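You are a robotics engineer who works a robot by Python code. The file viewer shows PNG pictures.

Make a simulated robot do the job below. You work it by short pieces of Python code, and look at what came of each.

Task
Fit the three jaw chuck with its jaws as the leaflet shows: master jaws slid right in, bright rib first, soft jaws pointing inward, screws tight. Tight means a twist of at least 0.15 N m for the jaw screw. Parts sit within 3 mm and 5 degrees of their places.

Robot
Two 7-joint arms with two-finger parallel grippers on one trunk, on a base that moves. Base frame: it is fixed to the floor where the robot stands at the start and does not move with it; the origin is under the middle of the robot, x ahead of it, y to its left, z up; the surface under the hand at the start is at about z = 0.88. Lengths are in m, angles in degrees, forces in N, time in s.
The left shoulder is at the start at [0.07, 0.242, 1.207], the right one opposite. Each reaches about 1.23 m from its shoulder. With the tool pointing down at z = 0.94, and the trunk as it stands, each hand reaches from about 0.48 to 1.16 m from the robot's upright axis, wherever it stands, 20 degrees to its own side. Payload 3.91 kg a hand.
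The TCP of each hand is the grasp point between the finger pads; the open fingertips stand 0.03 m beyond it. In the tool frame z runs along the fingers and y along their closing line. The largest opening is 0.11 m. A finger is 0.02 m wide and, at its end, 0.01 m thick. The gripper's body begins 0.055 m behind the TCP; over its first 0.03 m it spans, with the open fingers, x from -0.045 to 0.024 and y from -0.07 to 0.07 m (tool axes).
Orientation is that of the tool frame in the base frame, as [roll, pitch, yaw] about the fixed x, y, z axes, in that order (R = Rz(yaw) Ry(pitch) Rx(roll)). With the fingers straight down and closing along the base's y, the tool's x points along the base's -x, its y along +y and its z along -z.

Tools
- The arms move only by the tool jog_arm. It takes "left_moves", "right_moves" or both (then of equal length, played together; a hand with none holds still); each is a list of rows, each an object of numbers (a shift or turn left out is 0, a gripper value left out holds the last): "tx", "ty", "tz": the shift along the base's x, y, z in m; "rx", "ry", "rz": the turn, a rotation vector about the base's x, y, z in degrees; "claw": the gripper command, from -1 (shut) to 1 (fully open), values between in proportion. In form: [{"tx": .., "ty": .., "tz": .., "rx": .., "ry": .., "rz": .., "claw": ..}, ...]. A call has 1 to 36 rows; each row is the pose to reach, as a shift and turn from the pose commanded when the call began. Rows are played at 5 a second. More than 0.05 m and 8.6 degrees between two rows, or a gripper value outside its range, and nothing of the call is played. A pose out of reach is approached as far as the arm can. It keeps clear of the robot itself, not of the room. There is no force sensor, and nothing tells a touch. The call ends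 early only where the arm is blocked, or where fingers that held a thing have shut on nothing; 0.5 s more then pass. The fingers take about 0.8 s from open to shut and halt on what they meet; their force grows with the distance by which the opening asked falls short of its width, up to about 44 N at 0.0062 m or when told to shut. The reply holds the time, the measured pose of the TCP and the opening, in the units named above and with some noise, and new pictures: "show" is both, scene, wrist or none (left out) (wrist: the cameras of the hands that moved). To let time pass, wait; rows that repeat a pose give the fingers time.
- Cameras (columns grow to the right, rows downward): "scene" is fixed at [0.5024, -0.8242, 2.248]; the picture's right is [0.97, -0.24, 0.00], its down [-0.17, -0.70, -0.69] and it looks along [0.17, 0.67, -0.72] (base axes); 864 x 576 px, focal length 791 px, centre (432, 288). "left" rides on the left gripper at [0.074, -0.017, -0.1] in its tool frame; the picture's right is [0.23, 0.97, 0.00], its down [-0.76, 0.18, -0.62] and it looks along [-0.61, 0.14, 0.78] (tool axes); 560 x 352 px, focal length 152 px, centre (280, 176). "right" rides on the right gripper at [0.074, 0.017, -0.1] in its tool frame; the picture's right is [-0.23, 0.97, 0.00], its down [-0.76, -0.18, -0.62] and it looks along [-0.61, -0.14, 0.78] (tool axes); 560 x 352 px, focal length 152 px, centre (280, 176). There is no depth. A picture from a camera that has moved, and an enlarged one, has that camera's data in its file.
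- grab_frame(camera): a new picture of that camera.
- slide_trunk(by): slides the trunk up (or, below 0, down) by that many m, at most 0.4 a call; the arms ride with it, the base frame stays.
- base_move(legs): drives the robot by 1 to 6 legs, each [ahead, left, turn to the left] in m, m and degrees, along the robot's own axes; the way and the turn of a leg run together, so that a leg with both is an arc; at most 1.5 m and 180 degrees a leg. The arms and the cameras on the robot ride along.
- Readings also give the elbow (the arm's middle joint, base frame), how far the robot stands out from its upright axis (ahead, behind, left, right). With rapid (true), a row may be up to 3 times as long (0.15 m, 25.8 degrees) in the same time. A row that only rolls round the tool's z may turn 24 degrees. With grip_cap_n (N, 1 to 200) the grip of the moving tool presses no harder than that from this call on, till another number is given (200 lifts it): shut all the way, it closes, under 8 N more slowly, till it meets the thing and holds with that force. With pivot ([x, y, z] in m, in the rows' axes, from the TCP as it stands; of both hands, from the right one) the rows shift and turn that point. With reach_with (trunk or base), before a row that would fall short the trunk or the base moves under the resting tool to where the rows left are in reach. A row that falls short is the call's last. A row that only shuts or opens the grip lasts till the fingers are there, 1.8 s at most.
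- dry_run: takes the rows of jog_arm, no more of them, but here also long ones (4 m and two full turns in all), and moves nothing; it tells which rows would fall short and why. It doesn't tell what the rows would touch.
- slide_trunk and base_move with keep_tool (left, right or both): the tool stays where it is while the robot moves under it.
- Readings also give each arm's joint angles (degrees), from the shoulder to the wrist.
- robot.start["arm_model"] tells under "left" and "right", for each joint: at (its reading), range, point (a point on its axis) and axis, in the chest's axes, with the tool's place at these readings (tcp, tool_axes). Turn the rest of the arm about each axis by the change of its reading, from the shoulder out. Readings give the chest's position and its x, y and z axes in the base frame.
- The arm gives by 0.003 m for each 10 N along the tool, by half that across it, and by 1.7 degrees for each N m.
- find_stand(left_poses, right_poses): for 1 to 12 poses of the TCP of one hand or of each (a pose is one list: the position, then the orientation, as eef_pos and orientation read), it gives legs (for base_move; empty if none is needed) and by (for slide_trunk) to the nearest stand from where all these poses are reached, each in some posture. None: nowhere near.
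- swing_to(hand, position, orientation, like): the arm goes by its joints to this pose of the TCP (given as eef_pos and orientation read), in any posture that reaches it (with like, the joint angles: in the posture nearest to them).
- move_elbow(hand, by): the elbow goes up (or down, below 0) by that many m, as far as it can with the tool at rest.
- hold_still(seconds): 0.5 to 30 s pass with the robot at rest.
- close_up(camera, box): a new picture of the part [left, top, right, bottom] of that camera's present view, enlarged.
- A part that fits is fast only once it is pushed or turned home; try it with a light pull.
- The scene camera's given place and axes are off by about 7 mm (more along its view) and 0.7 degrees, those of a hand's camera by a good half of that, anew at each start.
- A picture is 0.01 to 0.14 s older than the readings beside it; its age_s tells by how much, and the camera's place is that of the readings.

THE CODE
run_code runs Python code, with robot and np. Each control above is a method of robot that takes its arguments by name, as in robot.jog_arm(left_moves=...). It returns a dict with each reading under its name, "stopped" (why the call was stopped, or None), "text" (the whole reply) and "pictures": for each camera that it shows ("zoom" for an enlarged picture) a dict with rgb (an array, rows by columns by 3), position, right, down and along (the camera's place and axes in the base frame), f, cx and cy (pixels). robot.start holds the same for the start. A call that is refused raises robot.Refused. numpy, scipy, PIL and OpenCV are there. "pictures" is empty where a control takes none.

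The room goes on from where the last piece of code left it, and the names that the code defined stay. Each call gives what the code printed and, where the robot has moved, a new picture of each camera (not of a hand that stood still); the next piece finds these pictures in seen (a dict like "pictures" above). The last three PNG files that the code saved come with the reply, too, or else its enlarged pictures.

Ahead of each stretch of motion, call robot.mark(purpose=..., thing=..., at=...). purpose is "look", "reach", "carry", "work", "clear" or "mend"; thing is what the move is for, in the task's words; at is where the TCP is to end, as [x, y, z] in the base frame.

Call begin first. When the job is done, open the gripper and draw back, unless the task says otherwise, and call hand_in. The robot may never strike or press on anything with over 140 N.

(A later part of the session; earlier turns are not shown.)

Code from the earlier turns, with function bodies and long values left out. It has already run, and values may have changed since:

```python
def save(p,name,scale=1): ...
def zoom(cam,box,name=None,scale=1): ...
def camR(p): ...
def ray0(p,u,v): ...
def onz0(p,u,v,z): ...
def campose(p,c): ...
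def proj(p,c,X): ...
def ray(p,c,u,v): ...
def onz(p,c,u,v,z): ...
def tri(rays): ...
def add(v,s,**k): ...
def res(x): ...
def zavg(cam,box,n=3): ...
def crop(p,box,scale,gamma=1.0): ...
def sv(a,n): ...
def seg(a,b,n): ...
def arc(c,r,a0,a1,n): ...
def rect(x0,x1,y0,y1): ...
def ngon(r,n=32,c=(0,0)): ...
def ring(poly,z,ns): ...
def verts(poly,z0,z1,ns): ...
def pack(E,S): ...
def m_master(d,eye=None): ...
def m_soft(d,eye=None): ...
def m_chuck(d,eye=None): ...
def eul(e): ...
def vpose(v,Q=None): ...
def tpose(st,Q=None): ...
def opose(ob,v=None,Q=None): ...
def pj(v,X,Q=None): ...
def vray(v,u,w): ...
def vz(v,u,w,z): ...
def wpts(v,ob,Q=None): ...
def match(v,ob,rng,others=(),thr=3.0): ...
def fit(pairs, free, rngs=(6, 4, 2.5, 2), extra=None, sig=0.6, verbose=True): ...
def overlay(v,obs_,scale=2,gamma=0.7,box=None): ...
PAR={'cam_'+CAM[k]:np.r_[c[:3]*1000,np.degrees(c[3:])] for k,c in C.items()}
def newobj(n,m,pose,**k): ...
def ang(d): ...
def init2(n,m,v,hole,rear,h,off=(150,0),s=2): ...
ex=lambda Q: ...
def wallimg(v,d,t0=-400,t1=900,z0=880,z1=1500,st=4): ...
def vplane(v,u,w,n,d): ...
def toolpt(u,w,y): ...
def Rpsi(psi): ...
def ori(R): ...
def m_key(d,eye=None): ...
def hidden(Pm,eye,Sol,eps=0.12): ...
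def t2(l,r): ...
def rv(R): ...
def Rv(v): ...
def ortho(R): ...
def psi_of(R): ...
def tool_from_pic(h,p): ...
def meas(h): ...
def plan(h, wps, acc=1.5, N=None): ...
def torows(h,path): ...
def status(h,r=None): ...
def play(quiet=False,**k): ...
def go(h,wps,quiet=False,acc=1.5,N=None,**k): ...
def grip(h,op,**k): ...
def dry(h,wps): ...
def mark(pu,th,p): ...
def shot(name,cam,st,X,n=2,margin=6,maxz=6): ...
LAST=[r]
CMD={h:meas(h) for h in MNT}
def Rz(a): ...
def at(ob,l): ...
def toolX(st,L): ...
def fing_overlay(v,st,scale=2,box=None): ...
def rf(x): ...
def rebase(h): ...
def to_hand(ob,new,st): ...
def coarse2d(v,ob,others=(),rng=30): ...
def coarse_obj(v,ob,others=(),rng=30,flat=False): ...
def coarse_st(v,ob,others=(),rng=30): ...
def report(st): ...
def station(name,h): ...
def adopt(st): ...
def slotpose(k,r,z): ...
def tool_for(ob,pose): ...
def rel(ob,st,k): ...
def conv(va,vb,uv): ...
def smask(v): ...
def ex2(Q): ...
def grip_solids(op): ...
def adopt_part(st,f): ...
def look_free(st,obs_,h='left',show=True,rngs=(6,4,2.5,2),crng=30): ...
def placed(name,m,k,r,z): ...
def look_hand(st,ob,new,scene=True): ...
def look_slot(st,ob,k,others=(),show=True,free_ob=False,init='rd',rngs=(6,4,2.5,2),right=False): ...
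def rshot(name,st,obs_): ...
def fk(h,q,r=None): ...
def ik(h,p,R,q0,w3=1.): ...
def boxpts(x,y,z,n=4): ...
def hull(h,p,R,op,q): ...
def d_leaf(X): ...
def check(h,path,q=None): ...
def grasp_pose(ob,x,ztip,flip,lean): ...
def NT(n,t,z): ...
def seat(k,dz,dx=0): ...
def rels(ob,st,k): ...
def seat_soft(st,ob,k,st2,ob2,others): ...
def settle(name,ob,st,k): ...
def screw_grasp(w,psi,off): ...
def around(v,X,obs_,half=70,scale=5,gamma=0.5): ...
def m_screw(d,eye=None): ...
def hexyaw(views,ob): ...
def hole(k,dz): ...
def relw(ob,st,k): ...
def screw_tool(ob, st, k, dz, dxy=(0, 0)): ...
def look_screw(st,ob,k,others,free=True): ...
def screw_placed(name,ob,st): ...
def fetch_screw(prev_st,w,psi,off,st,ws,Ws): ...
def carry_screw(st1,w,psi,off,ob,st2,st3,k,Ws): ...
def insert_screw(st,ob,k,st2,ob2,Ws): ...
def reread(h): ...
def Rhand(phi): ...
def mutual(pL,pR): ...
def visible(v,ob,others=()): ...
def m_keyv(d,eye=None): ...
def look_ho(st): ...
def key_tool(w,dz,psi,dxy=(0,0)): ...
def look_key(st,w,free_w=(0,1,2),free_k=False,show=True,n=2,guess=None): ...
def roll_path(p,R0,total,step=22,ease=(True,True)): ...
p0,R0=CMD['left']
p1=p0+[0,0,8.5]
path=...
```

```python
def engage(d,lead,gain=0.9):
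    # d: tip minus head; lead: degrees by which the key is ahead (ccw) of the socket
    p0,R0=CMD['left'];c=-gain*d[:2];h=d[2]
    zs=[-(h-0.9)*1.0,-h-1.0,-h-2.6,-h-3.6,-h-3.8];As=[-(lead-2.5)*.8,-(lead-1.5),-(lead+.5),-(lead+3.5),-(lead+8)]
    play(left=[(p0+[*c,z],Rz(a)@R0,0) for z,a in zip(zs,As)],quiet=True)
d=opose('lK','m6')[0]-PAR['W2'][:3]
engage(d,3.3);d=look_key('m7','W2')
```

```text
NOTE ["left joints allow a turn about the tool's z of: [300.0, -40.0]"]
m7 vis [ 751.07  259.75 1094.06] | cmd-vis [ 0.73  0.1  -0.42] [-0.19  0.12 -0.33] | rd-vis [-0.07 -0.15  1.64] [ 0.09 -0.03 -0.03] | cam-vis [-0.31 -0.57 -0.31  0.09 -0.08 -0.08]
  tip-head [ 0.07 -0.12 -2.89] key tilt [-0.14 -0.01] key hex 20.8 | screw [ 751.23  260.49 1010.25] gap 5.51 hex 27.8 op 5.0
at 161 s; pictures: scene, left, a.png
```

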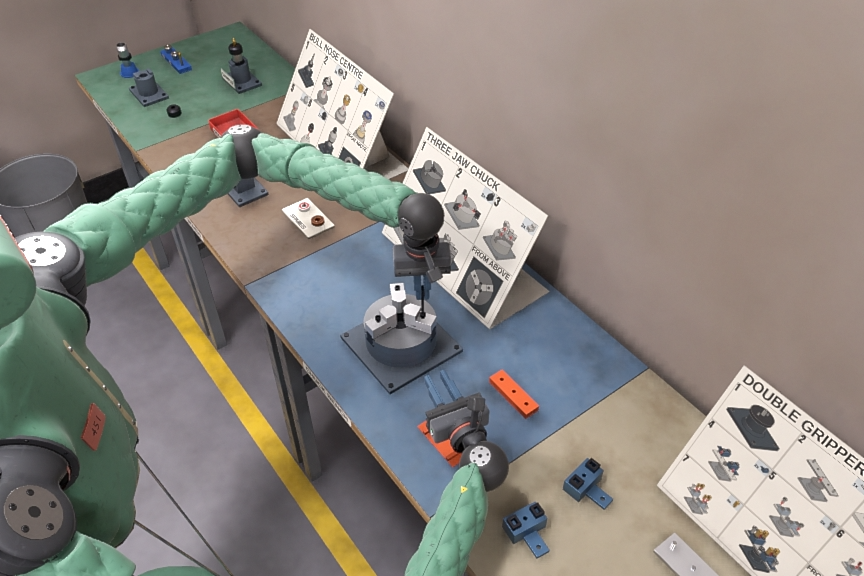

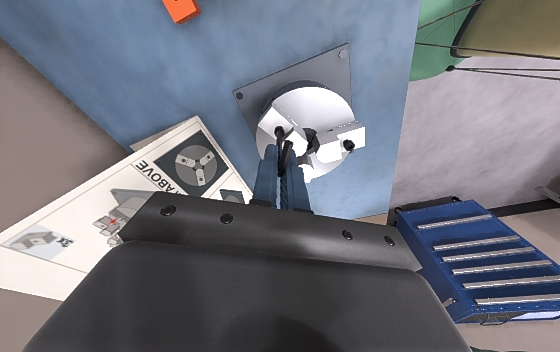

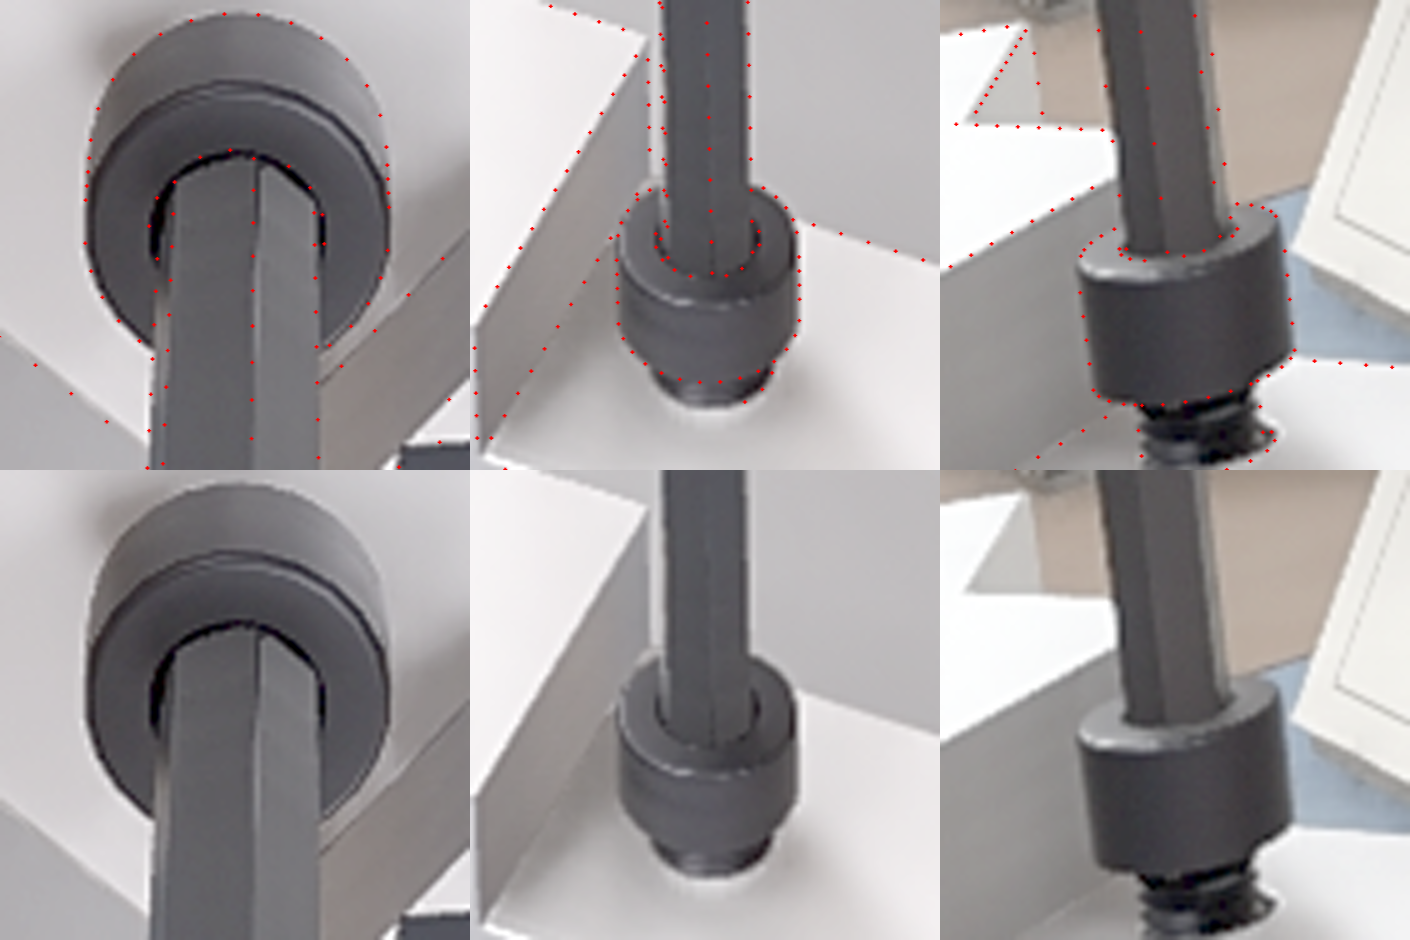

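```python
_play=play
def play(quiet=False,**k):
    import io,contextlib
    b=io.StringIO()
    try:
        with contextlib.redirect_stdout(b): r=_play(quiet=quiet,**k)
    finally:
        for l in b.getvalue().splitlines():
            if not(l.startswith('NOTE ["left joints allow') and l.count('", ')==0 and l.count("', ")==0): print(l)
    return r
CNT=[10]
def nst(): CNT[0]+=1;return 'm%d'%CNT[0]
def gap(w): return PAR[w][2]-8-hole(int(w[1]),0)[2]
def drive(total,down=2.8):
    p0,R0=CMD['left'];p1=p0+[0,0,-down]
    play(left=[(p0+[0,0,-down/2],Rz(-7)@R0,0),(p1,Rz(-15)@R0,0),(p1,Rz(-30)@R0,0)]+roll_path(p1,Rz(-30)@R0,-(total-30),ease=(False,True)),quiet=True)
def rewind(by=303):
    p0,R0=CMD['left'];p1=p0+[0,0,8.5]
    play(left=[(p0+[0,0,3],Rz(.5)@R0,0),(p0+[0,0,7],Rz(.7)@R0,0),(p1,Rz(3)@R0,0)]+roll_path(p1,Rz(3)@R0,by-6)+[(p0+[0,0,7],Rz(by)@R0,0)],quiet=True)
def cycle(w,total):
    drive(total);look_key(nst(),w,show=False);hx=ang(opose('lK','m%d'%CNT[0])[1][:,0])%60;j7=LAST[0]['left_joint angles'][6]
    rewind();PAR[w][5]=hx;d=look_key(nst(),w,show=False)
    assert 0.8<d[2]<3.5 and np.hypot(*d[:2])<2,d
    engage(d,3);d=look_key(nst(),w)
    print('== J7 end',j7,'gap %.2f'%gap(w),'depth %.2f'%d[2]);return d[2]<-1.5
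total=292
while gap('W2')>2.0:
    if not cycle('W2',total): print('NOT ENGAGED');break
```

```text
m11 vis [ 751.06  260.   1091.13] | cmd-vis [ 0.74 -0.16 -0.3 ] [-0.09  0.36 -0.02] | rd-vis [-0.06 -0.4   2.17] [ 0.14 -0.02 -0.02] | cam-vis [-1.17 -0.2   0.17 -0.04  0.11  0.01]
  tip-head [ 0.03 -0.05 -4.83] key tilt [-0.54 -0.05] key hex 28.5 | screw [ 751.29  260.37 1009.26] gap 4.51 hex 27.8 op 5.0
m12 vis [ 751.46  260.82 1097.4 ] | cmd-vis [ 0.34 -0.97  0.44] [ 0.2  -0.13  0.17] | rd-vis [-1.06 -0.02  0.5 ] [0.   0.06 0.17] | cam-vis [-1.02  1.14  0.47  0.12  0.1  -0.06]
  tip-head [-0.3   0.45  1.34] key tilt [0.07 0.38] key hex 31.3 | screw [ 751.56  260.41 1009.35] gap 4.61 hex 28.5 op 5.0
m13 vis [ 752.06  259.92 1095.86] | cmd-vis [ 0.01 -0.48 -3.16] [0.49 0.09 0.08] | rd-vis [-1.16 -0.12  0.94] [ 0.17  0.04 -0.02] | cam-vis [-1.81  0.56  1.49  0.07  0.03  0.08]
  tip-head [ 0.67 -0.89 -0.01] key tilt [-0.11  0.67] key hex 20.3 | screw [ 751.58  260.42 1009.17] gap 4.42 hex 28.5 op 5.0
== J7 end -156.2 gap 4.42 depth -0.01
NOT ENGAGED
at 170 s; pictures: scene, a.png
```

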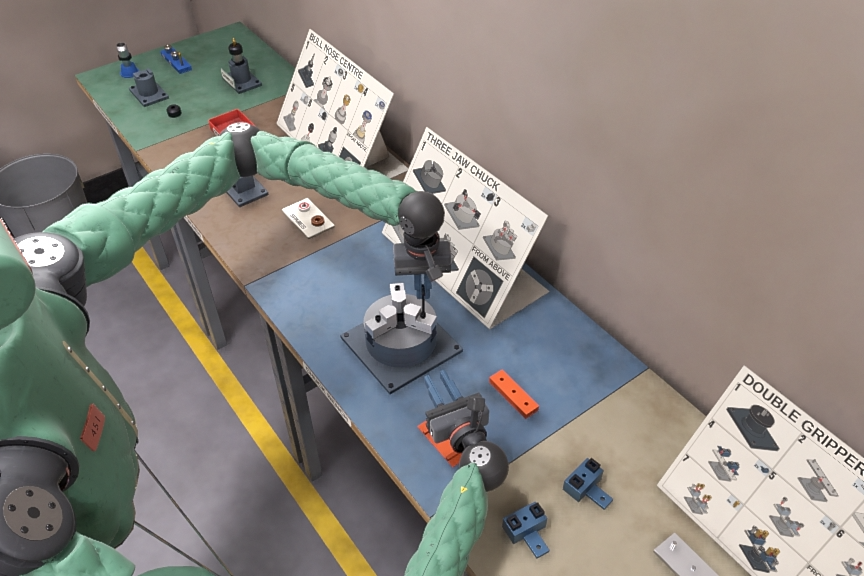

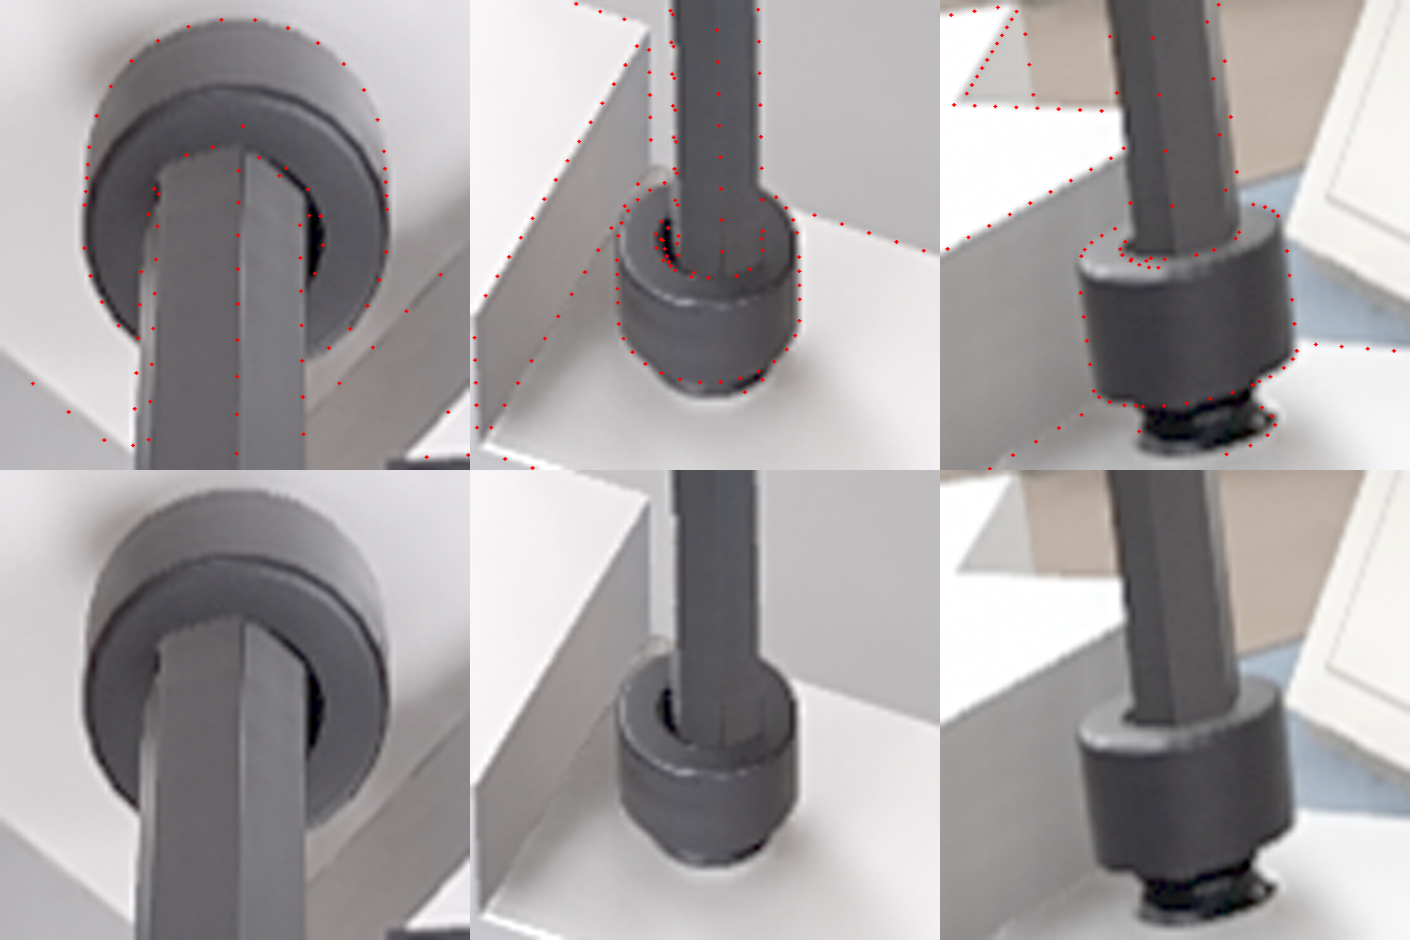

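```python
p0,R0=CMD['left'];c=np.array([-.45,.7]);mark('mend','jaw screw',p0+[*c,0])
play(left=[(p0+[*c*.7,2.4],Rz(2)@R0,0),(p0+[*c*1.2,2.6],Rz(5)@R0,0),(p0+[*c*1.2,1.8],Rz(8)@R0,0),(p0+[*c,.8],Rz(11)@R0,0),(p0+[*c,0],Rz(7)@R0,0),(p0+[*c,0],Rz(0)@R0,0)],quiet=True)
d=look_key(nst(),'W2')
```

```text
m14 vis [ 750.42  260.45 1092.  ] | cmd-vis [ 1.2  -0.31  0.7 ] [ 0.12  0.45 -0.15] | rd-vis [-0.22 -1.45  0.1 ] [ 0.05  0.06 -0.05] | cam-vis [-1.34 -0.07  0.54  0.17  0.06  0.11]
  tip-head [ 0.02 -0.07 -3.95] key tilt [-0.47  0.3 ] key hex 20.6 | screw [ 751.14  260.67 1009.25] gap 4.50 hex 28.5 op 5.0
at 172 s; pictures: scene, left, a.png
```

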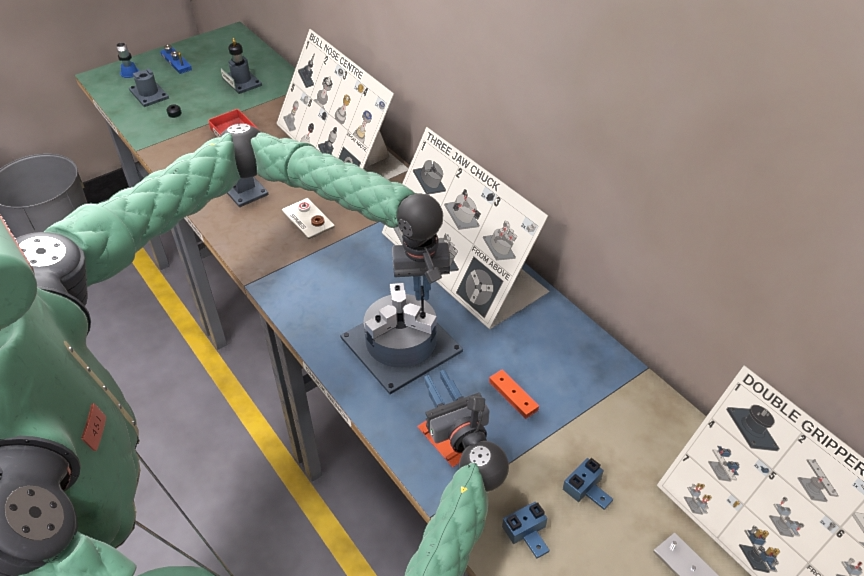

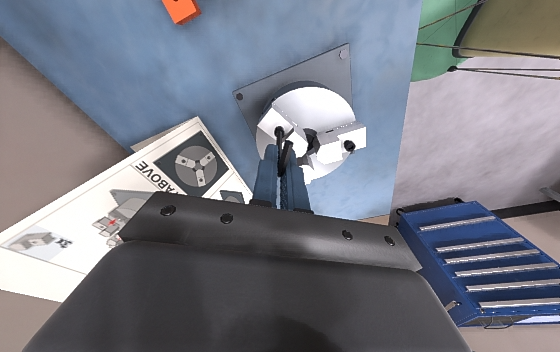

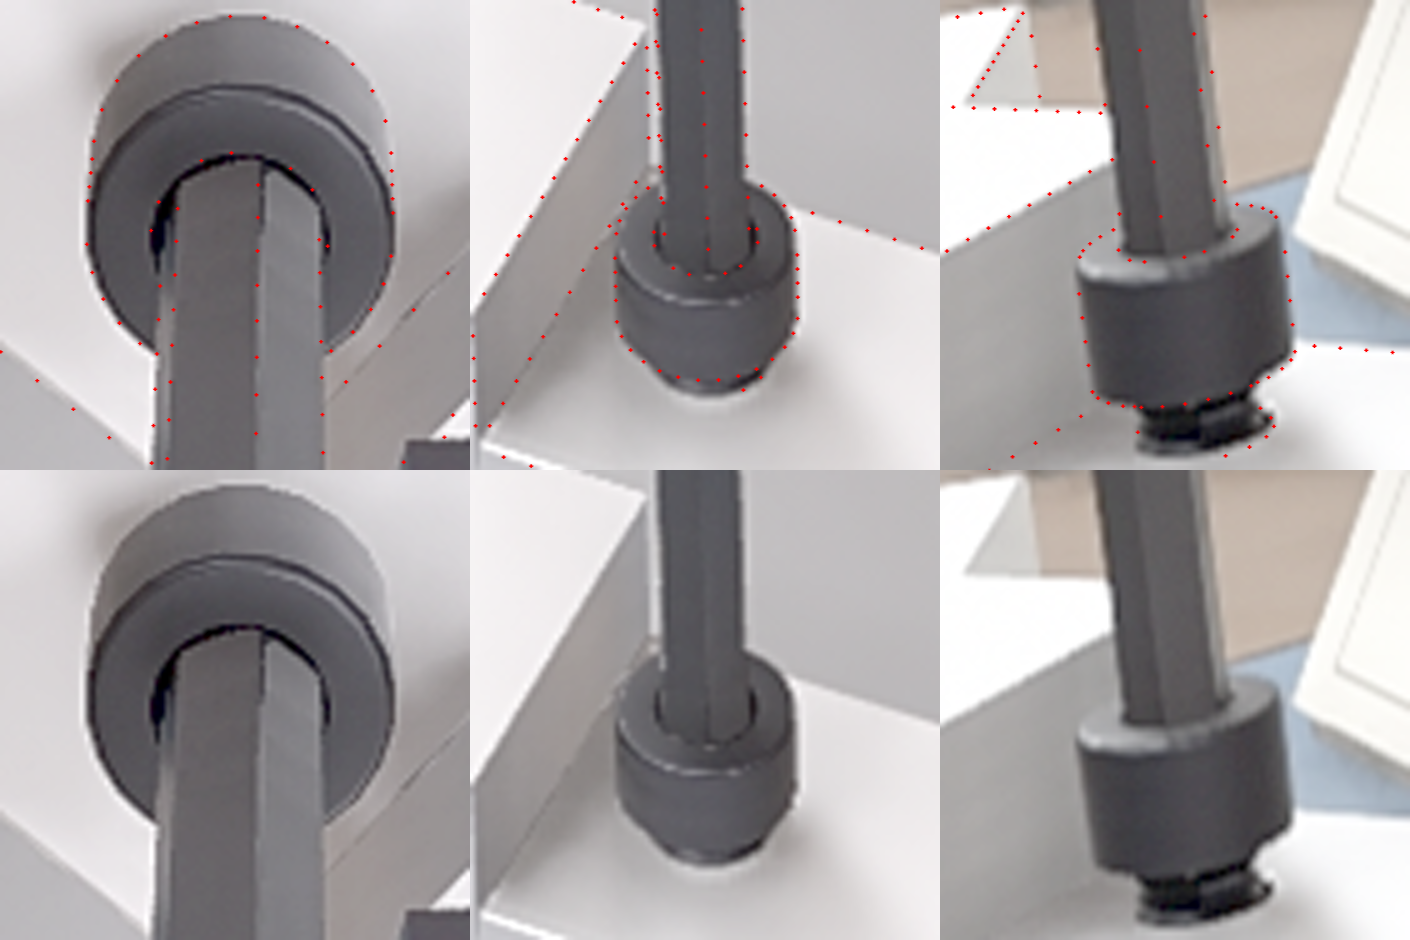

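```python
def engage(d,lead,gain=0.55):
    p0,R0=CMD['left'];c=-gain*d[:2];h=d[2];n=np.linalg.norm(d[:2]);u=-d[:2]/max(n,1e-6);v=np.array([-u[1],u[0]]);r=0.4
    offs=[c,c+r*u,c+r*v,c-r*u,c-r*v,c];zs=[-(h-0.6),-h-0.9,-h-1.5,-h-2.2,-h-3.2,-h-3.8];As=[-(lead-2.5),-(lead-1.5),-lead,-(lead+1.5),-(lead+4),-(lead+8)]
    play(left=[(p0+[*o,z],Rz(a)@R0,0) for o,z,a in zip(offs,zs,As)],quiet=True)
def recover(d):
    p0,R0=CMD['left'];c=-0.7*d[:2];mark('mend','jaw screw',p0+[*c,0])
    play(left=[(p0+[*c*.7,2.4],Rz(2)@R0,0),(p0+[*c*1.2,2.6],Rz(5)@R0,0),(p0+[*c*1.2,1.8],Rz(8)@R0,0),(p0+[*c,.8],Rz(11)@R0,0),(p0+[*c*.8,0],Rz(7)@R0,0),(p0+[*c*.7,0],Rz(0)@R0,0)],quiet=True)
def cycle(w,total):
    mark('work','jaw screw',CMD['left'][0]-[0,0,1])
    st='m%d'%CNT[0];down=float(np.clip((opose('lK',st)[0][2]-PAR[w][2])+4.7+1.25*total/360+0.1,1,3.5))
    drive(total,down);look_key(nst(),w,show=False);hx=ang(opose('lK','m%d'%CNT[0])[1][:,0])%60;j7=LAST[0]['left_joint angles'][6]
    rewind();PAR[w][5]=hx;d=look_key(nst(),w,show=False)
    assert 0.6<d[2]<3.5 and np.hypot(*d[:2])<2,d
    engage(d,3);d=look_key(nst(),w)
    print('== J7 end',j7,'gap %.2f'%gap(w),'depth %.2f'%d[2],'cmd',CMD['left'][0]);return d[2]<-1.5
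while gap('W2')>2.0:
    if not cycle('W2',292): print('NOT ENGAGED');break
```

```text
m15 vis [ 751.11  260.13 1090.18] | cmd-vis [0.51 0.02 0.65] [-0.08  0.27  0.03] | rd-vis [-0.11 -0.43 -0.58] [ 0.03  0.08 -0.07] | cam-vis [-1.79  0.23  1.52  0.11  0.13 -0.03]
  tip-head [ 0.01  0.03 -4.78] key tilt [-0.45 -0.04] key hex 28.4 | screw [ 751.22  260.41 1008.26] gap 3.51 hex 28.5 op 5.0
m16 vis [ 751.73  259.93 1097.45] | cmd-vis [-0.11  0.21  0.39] [0.36 0.35 0.08] | rd-vis [-0.93 -0.93 -0.25] [ 0.07 -0.06 -0.02] | cam-vis [-1.12  1.1  -0.06  0.09  0.15  0.16]
  tip-head [ 0.99 -0.87  2.49] key tilt [-0.41  0.54] key hex 31.3 | screw [ 751.26  260.59 1008.26] gap 3.51 hex 28.4 op 5.0
m17 vis [ 750.85  261.12 1092.32] | cmd-vis [ 0.23 -0.5  -0.77] [ 0.59  0.26 -0.3 ] | rd-vis [-0.55 -0.92  1.58] [0.05 0.05 0.  ] | cam-vis [-1.41  0.4   0.01  0.09  0.07  0.04]
  tip-head [ 0.05 -0.05 -2.55] key tilt [-0.29  0.77] key hex 20.7 | screw [ 751.25  260.61 1008.17] gap 3.42 hex 28.4 op 5.0
== J7 end -156.2 gap 3.42 depth -2.55 cmd [ 751.0744  260.6188 1091.5516]
m18 vis [ 751.08  260.6  1089.  ] | cmd-vis [-0.01  0.02 -0.71] [0.07 0.2  0.07] | rd-vis [0.12 0.1  0.6 ] [-0.03  0.03 -0.13] | cam-vis [-1.57  1.46 -0.11  0.    0.14 -0.04]
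  tip-head [ 0.05  0.06 -4.9 ] key tilt [-0.38  0.12] key hex 28.4 | screw [ 751.05  260.61 1007.2 ] gap 2.45 hex 28.4 op 5.0
m19 vis [ 751.02  261.2  1095.43] | cmd-vis [ 0.05 -0.58 -0.14] [ 0.17  0.1  -0.19] | rd-vis [-0.72 -0.8   0.77] [0.17 0.   0.01] | cam-vis [-1.76  0.42  1.3   0.04  0.07  0.08]
  tip-head [0.06 0.75 1.39] key tilt [-0.16  0.34] key hex 31.6 | screw [ 751.11  260.54 1007.34] gap 2.59 hex 28.4 op 5.0
m20 vis [ 750.93  260.47 1090.61] | cmd-vis [ 0.11 -0.27 -0.51] [ 0.16  0.13 -0.37] | rd-vis [-0.33 -0.77 -0.41] [ 0.14  0.03 -0.07] | cam-vis [-0.89 -1.42 -0.22  0.08  0.08 -0.16]
  tip-head [ 0.08 -0.05 -3.25] key tilt [-0.16  0.34] key hex 20.8 | screw [ 751.1   260.62 1007.16] gap 2.41 hex 28.4 op 5.0
== J7 end -156.3 gap 2.41 depth -3.25 cmd [ 751.0438  260.2053 1090.1023]
m21 vis [ 750.9   259.88 1088.03] | cmd-vis [ 0.15  0.33 -0.49] [-0.24  0.26  0.03] | rd-vis [ 0.   -0.98  1.37] [ 0.02  0.1  -0.07] | cam-vis [-1.96  0.29 -0.15  0.03 -0.01 -0.01]
  tip-head [-0.05 -0.05 -4.86] key tilt [-0.43 -0.19] key hex 28.4 | screw [ 751.04  260.47 1006.19] gap 1.44 hex 28.4 op 5.0
m22 vis [ 751.38  259.94 1094.39] | cmd-vis [-0.34  0.27  0.15] [ 0.2  -0.1   0.24] | rd-vis [-0.38 -0.34  0.51] [-0.    0.09  0.04] | cam-vis [-0.02  0.17 -0.1   0.1  -0.03  0.05]
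  tip-head [ 0.16 -0.61  1.46] key tilt [0.05 0.38] key hex 31.2 | screw [ 751.05  260.58 1006.23] gap 1.49 hex 28.4 op 5.0
m23 vis [ 750.52  260.79 1090.2 ] | cmd-vis [ 0.43 -0.25 -0.91] [ 0.35  0.32 -0.14] | rd-vis [-0.82 -0.19  0.  ] [0.2  0.05 0.07] | cam-vis [-1.4   0.37 -0.35  0.09  0.07  0.07]
  tip-head [ 0.02 -0.09 -2.58] key tilt [-0.35  0.53] key hex 20.6 | screw [ 751.05  260.69 1006.07] gap 1.33 hex 28.4 op 5.0
== J7 end -156.1 gap 1.33 depth -2.58 cmd [ 750.9556  260.5403 1089.2857]
at 201 s; pictures: scene, a.png
```

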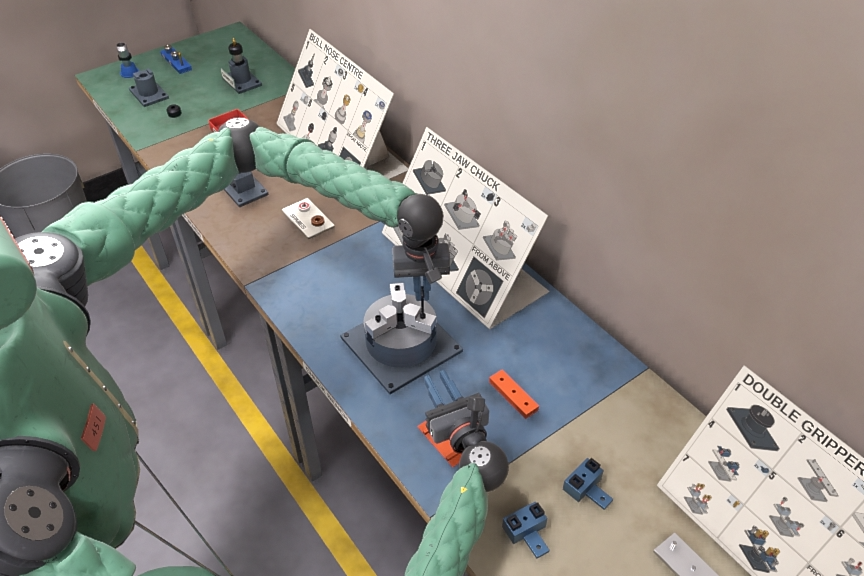

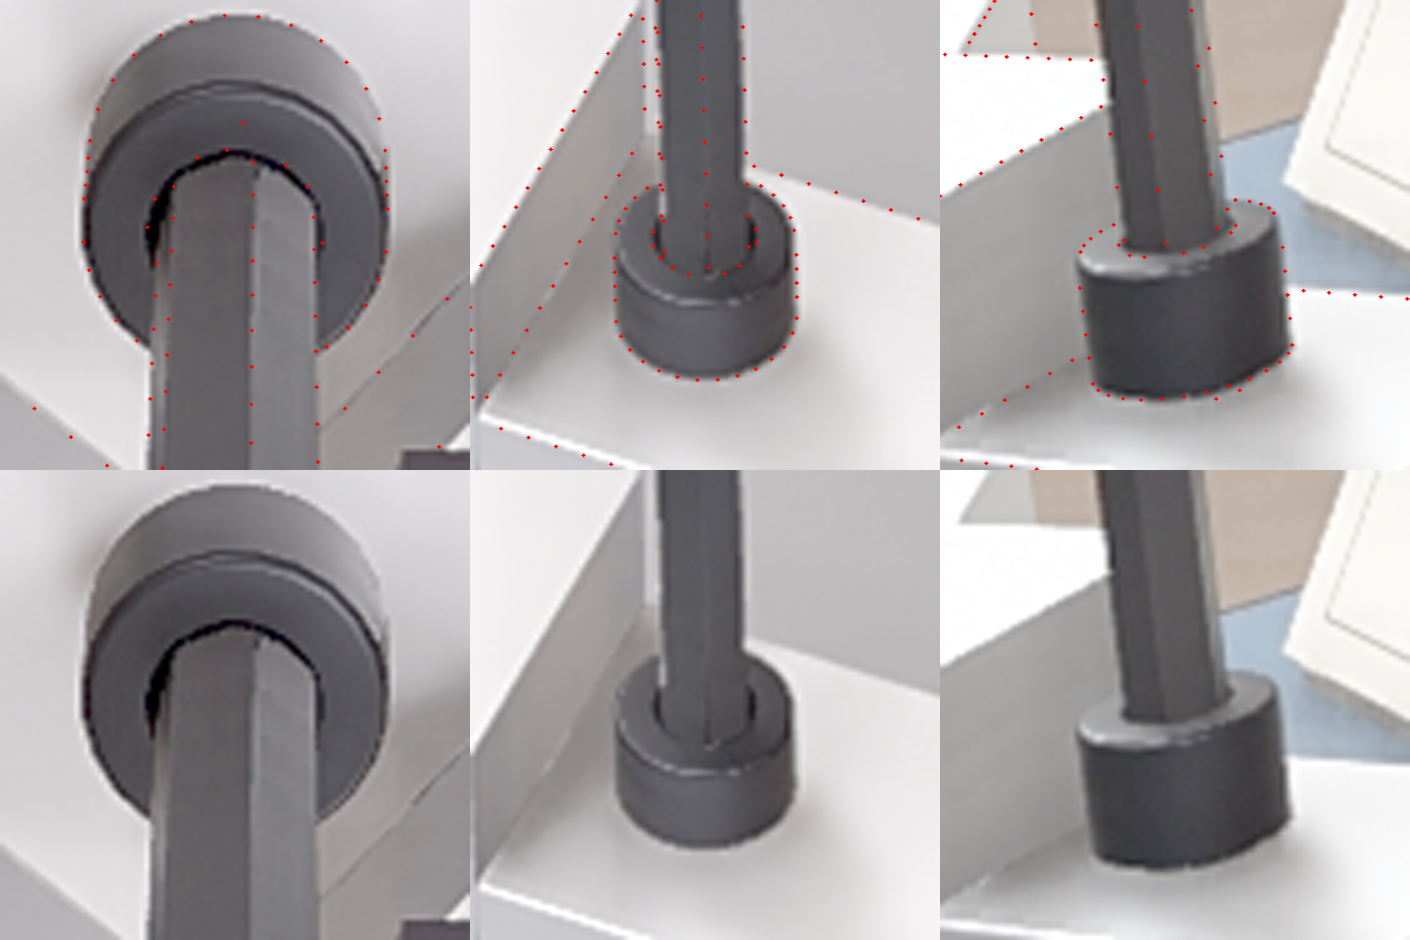

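```python
import inspect
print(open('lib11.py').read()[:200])
import glob
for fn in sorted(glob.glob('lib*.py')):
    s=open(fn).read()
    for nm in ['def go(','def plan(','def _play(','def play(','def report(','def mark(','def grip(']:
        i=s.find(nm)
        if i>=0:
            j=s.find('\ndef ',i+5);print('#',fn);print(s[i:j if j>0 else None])
d=look_key(nst(),'W2')
print(CMD['left'][0],LAST[0].keys())
```

```text
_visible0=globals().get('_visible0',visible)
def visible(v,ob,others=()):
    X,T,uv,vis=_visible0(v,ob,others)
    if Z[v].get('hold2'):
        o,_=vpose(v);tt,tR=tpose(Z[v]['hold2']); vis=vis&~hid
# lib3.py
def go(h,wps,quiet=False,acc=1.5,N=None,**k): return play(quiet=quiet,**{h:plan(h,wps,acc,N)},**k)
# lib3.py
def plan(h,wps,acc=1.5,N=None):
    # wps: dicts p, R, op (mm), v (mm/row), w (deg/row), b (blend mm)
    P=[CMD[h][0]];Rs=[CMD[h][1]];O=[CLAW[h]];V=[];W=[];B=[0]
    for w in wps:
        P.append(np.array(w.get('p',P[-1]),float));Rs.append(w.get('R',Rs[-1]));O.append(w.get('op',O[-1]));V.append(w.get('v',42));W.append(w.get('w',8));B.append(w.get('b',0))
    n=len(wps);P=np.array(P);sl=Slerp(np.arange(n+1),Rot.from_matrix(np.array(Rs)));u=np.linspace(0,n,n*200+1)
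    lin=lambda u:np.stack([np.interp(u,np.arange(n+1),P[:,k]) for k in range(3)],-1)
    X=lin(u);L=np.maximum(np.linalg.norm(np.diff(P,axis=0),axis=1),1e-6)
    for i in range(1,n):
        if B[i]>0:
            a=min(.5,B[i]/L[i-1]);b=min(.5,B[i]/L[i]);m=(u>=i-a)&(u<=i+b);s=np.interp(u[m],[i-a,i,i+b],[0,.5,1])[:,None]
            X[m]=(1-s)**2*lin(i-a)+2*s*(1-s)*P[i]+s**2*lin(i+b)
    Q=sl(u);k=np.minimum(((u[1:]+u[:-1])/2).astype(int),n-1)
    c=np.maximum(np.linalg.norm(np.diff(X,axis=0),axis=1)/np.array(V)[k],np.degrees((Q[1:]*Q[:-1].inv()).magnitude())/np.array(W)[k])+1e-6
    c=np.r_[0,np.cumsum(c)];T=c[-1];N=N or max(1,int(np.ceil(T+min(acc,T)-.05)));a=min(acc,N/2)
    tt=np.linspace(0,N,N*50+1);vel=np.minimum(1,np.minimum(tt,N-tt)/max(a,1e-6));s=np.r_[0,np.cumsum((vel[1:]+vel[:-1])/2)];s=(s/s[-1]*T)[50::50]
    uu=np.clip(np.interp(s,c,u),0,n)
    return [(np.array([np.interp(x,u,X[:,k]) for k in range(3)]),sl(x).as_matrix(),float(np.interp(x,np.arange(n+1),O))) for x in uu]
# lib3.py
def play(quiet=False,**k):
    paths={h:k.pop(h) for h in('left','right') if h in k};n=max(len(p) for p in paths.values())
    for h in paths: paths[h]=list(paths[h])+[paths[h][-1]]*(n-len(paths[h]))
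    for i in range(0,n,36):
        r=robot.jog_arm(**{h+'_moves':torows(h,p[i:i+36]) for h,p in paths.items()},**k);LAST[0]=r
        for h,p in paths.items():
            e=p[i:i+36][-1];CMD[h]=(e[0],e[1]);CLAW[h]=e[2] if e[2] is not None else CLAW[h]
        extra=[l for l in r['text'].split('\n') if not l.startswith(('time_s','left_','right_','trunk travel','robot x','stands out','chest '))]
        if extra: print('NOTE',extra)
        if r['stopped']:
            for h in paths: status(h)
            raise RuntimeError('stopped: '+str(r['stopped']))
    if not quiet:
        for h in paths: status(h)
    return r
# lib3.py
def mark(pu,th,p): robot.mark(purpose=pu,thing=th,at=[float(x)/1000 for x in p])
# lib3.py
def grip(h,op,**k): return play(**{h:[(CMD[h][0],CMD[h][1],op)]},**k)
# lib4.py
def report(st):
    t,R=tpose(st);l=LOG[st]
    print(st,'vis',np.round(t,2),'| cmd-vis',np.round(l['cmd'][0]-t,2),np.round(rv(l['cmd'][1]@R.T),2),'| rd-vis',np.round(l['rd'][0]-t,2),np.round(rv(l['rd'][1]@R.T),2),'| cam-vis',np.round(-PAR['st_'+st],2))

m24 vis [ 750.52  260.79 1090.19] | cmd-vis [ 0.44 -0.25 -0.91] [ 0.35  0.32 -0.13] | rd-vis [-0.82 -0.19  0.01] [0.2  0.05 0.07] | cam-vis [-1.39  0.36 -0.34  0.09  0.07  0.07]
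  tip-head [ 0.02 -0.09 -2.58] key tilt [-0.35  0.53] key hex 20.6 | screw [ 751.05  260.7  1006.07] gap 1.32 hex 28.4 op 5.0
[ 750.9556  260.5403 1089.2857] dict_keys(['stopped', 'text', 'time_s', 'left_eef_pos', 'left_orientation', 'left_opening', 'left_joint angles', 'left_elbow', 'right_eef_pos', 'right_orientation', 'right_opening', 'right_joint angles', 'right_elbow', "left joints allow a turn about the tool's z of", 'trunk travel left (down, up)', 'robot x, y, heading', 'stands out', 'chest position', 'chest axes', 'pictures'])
at 201 s; pictures: a.png
```

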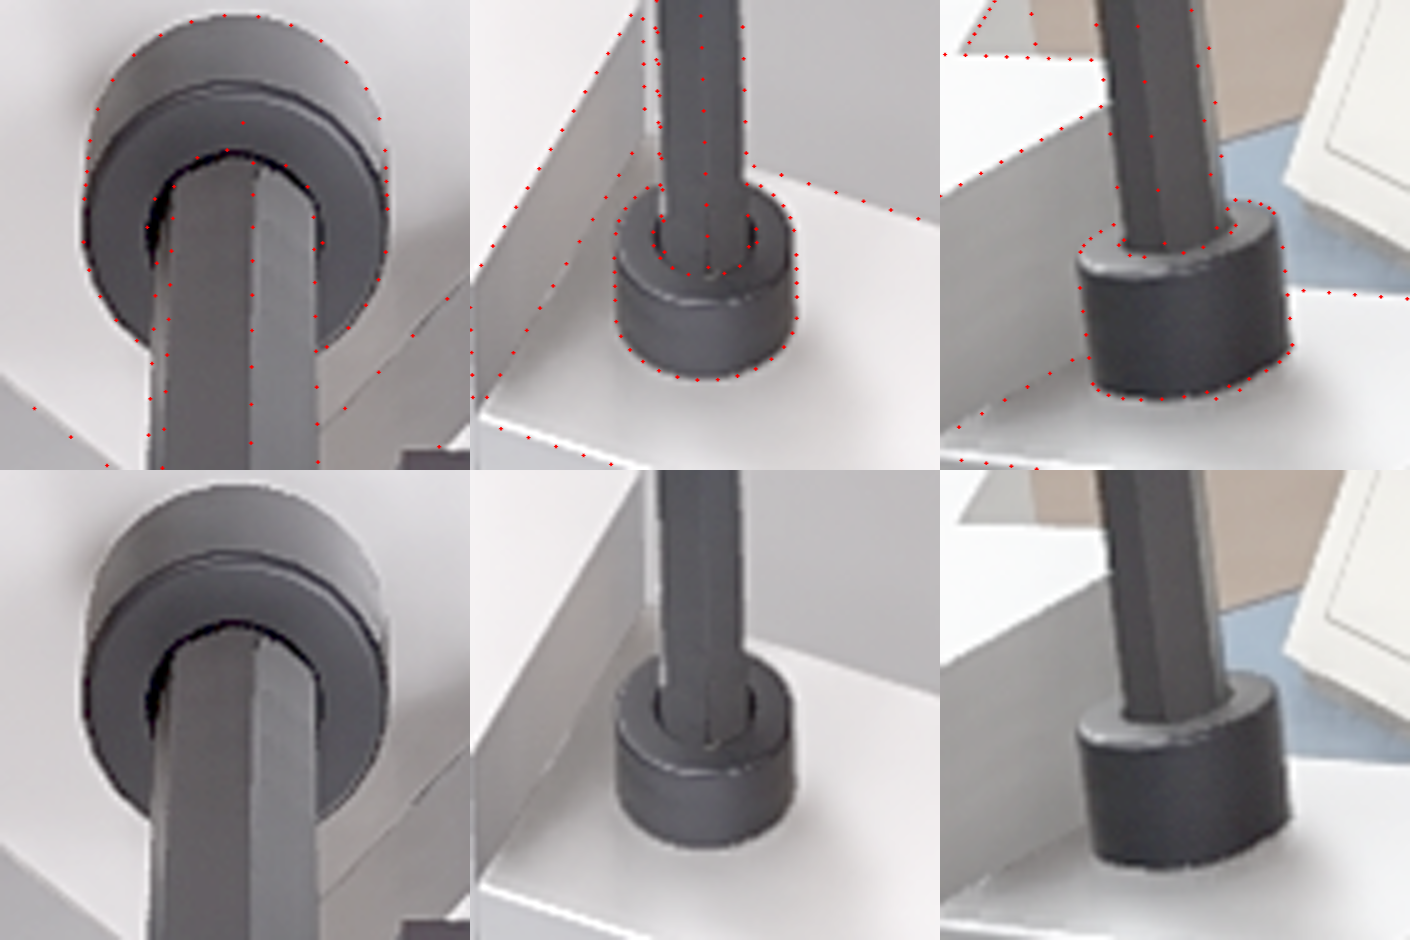

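```python
def stroke(w,total,show=True):
    mark('work','jaw screw',CMD['left'][0]-[0,0,1])
    st='m%d'%CNT[0];down=float(np.clip((opose('lK',st)[0][2]-PAR[w][2])+4.7+1.25*total/360+0.1,1,3.5))
    drive(total,down);d=look_key(nst(),w,show=show);print('J',LAST[0]['left_joint angles'],'cmd psi',ang(CMD['left'][1][:,0]));return d
d=stroke('W2',292)
```

```text
m25 vis [ 750.88  260.6  1086.94] | cmd-vis [ 0.08 -0.06 -0.89] [0.06 0.33 0.14] | rd-vis [-1.08  0.4   0.96] [ 0.04  0.11 -0.16] | cam-vis [-1.14 -0.57  0.38 -0.03  0.14  0.02]
  tip-head [ 0.04  0.09 -4.98] key tilt [-0.51  0.11] key hex 28.3 | screw [ 751.04  260.59 1005.21] gap 0.46 hex 28.4 op 5.0
J [82.7, 52.5, -81.9, 108.6, 85.8, -93.2, -156.3] cmd psi -31.799999999999983
at 204 s; pictures: scene, left, a.png
```

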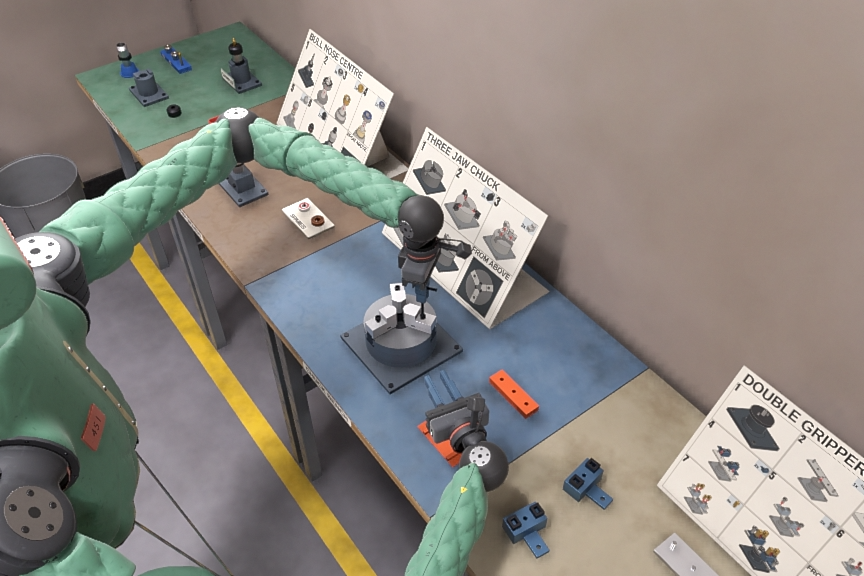

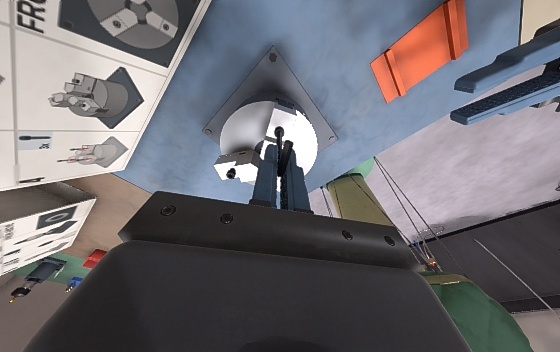

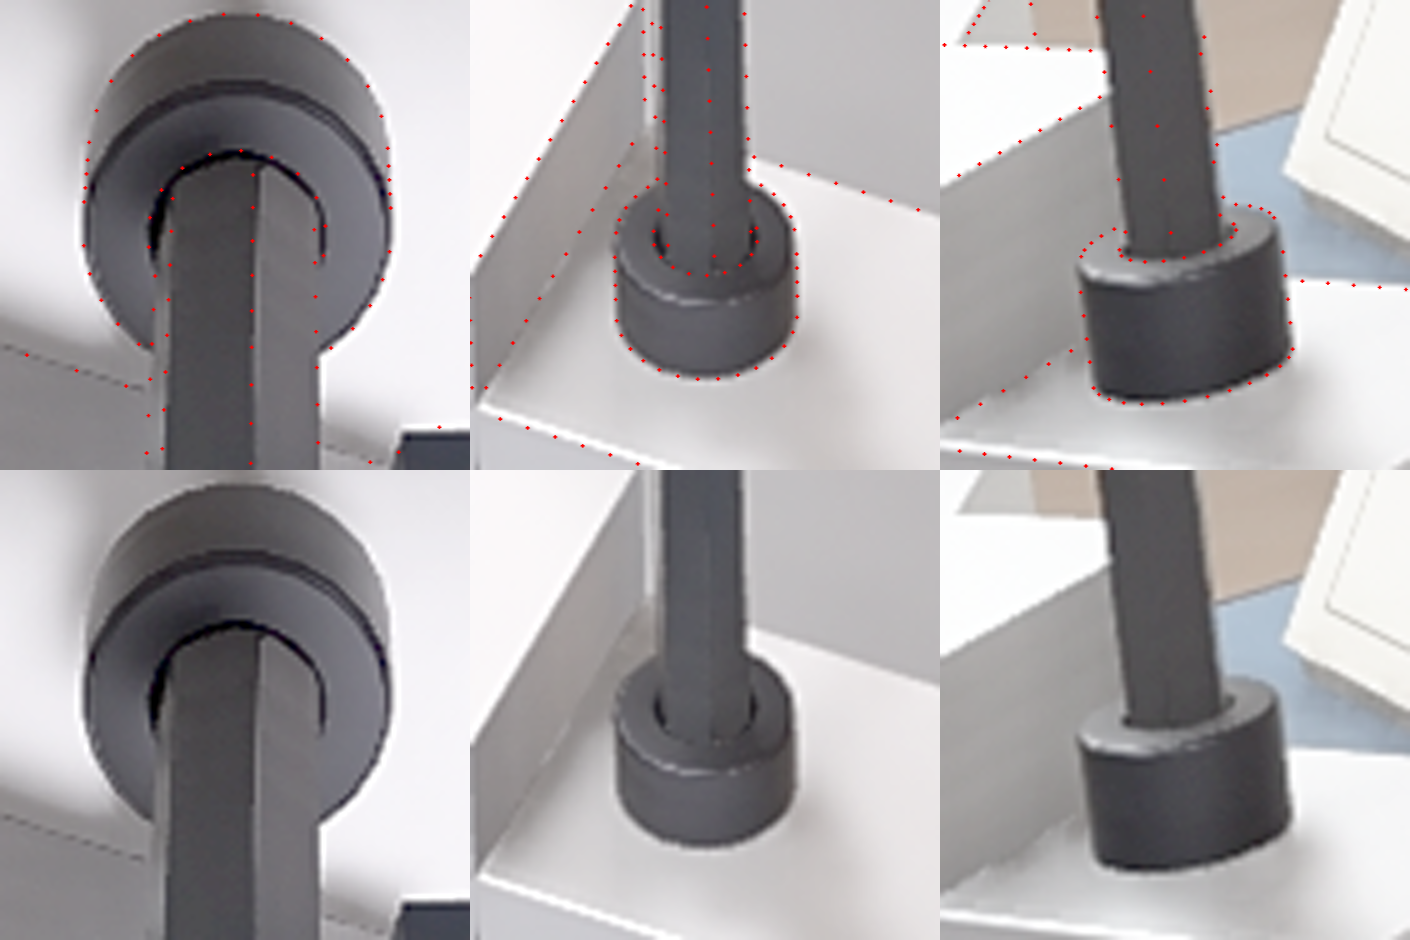

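```python
def reengage(w,by=303,show=True):
    hx=ang(opose('lK','m%d'%CNT[0])[1][:,0])%60
    mark('work','jaw screw',CMD['left'][0])
    rewind(by);PAR[w][5]=hx;d=look_key(nst(),w,show=False)
    assert 0.6<d[2]<3.5 and np.hypot(*d[:2])<2,d
    engage(d,3);d=look_key(nst(),w,show=show);print('gap %.2f'%gap(w),'depth %.2f'%d[2],'cmd',CMD['left'][0],'J7',LAST[0]['left_joint angles'][6]);return d
d=reengage('W2',243)
```

```text
m26 vis [ 751.06  261.04 1092.78] | cmd-vis [-0.11 -0.5   0.26] [ 0.49 -0.23  0.13] | rd-vis [-0.86 -1.14  0.32] [-0.02  0.05 -0.06] | cam-vis [-0.81 -0.62 -0.71  0.03 -0.01  0.09]
  tip-head [-0.07 -0.28  0.85] key tilt [0.35 0.63] key hex 31.3 | screw [ 751.08  260.76 1005.23] gap 0.48 hex 28.3 op 5.0
m27 vis [ 751.    261.01 1089.45] | cmd-vis [-0.01 -0.32 -1.05] [ 0.26 -0.16 -0.33] | rd-vis [-0.   -0.21  0.35] [ 0.04 -0.13 -0.23] | cam-vis [ 0.06  0.29 -0.09  0.06 -0.16 -0.  ]
  tip-head [ 0.02 -0.03 -2.44] key tilt [0.3  0.37] key hex 20.8 | screw [ 751.07  260.77 1005.19] gap 0.44 hex 28.3 op 5.0
gap 0.44 depth -2.44 cmd [ 750.9944  260.6961 1088.3978] J7 75.8
at 210 s; pictures: scene, left, a.png
```

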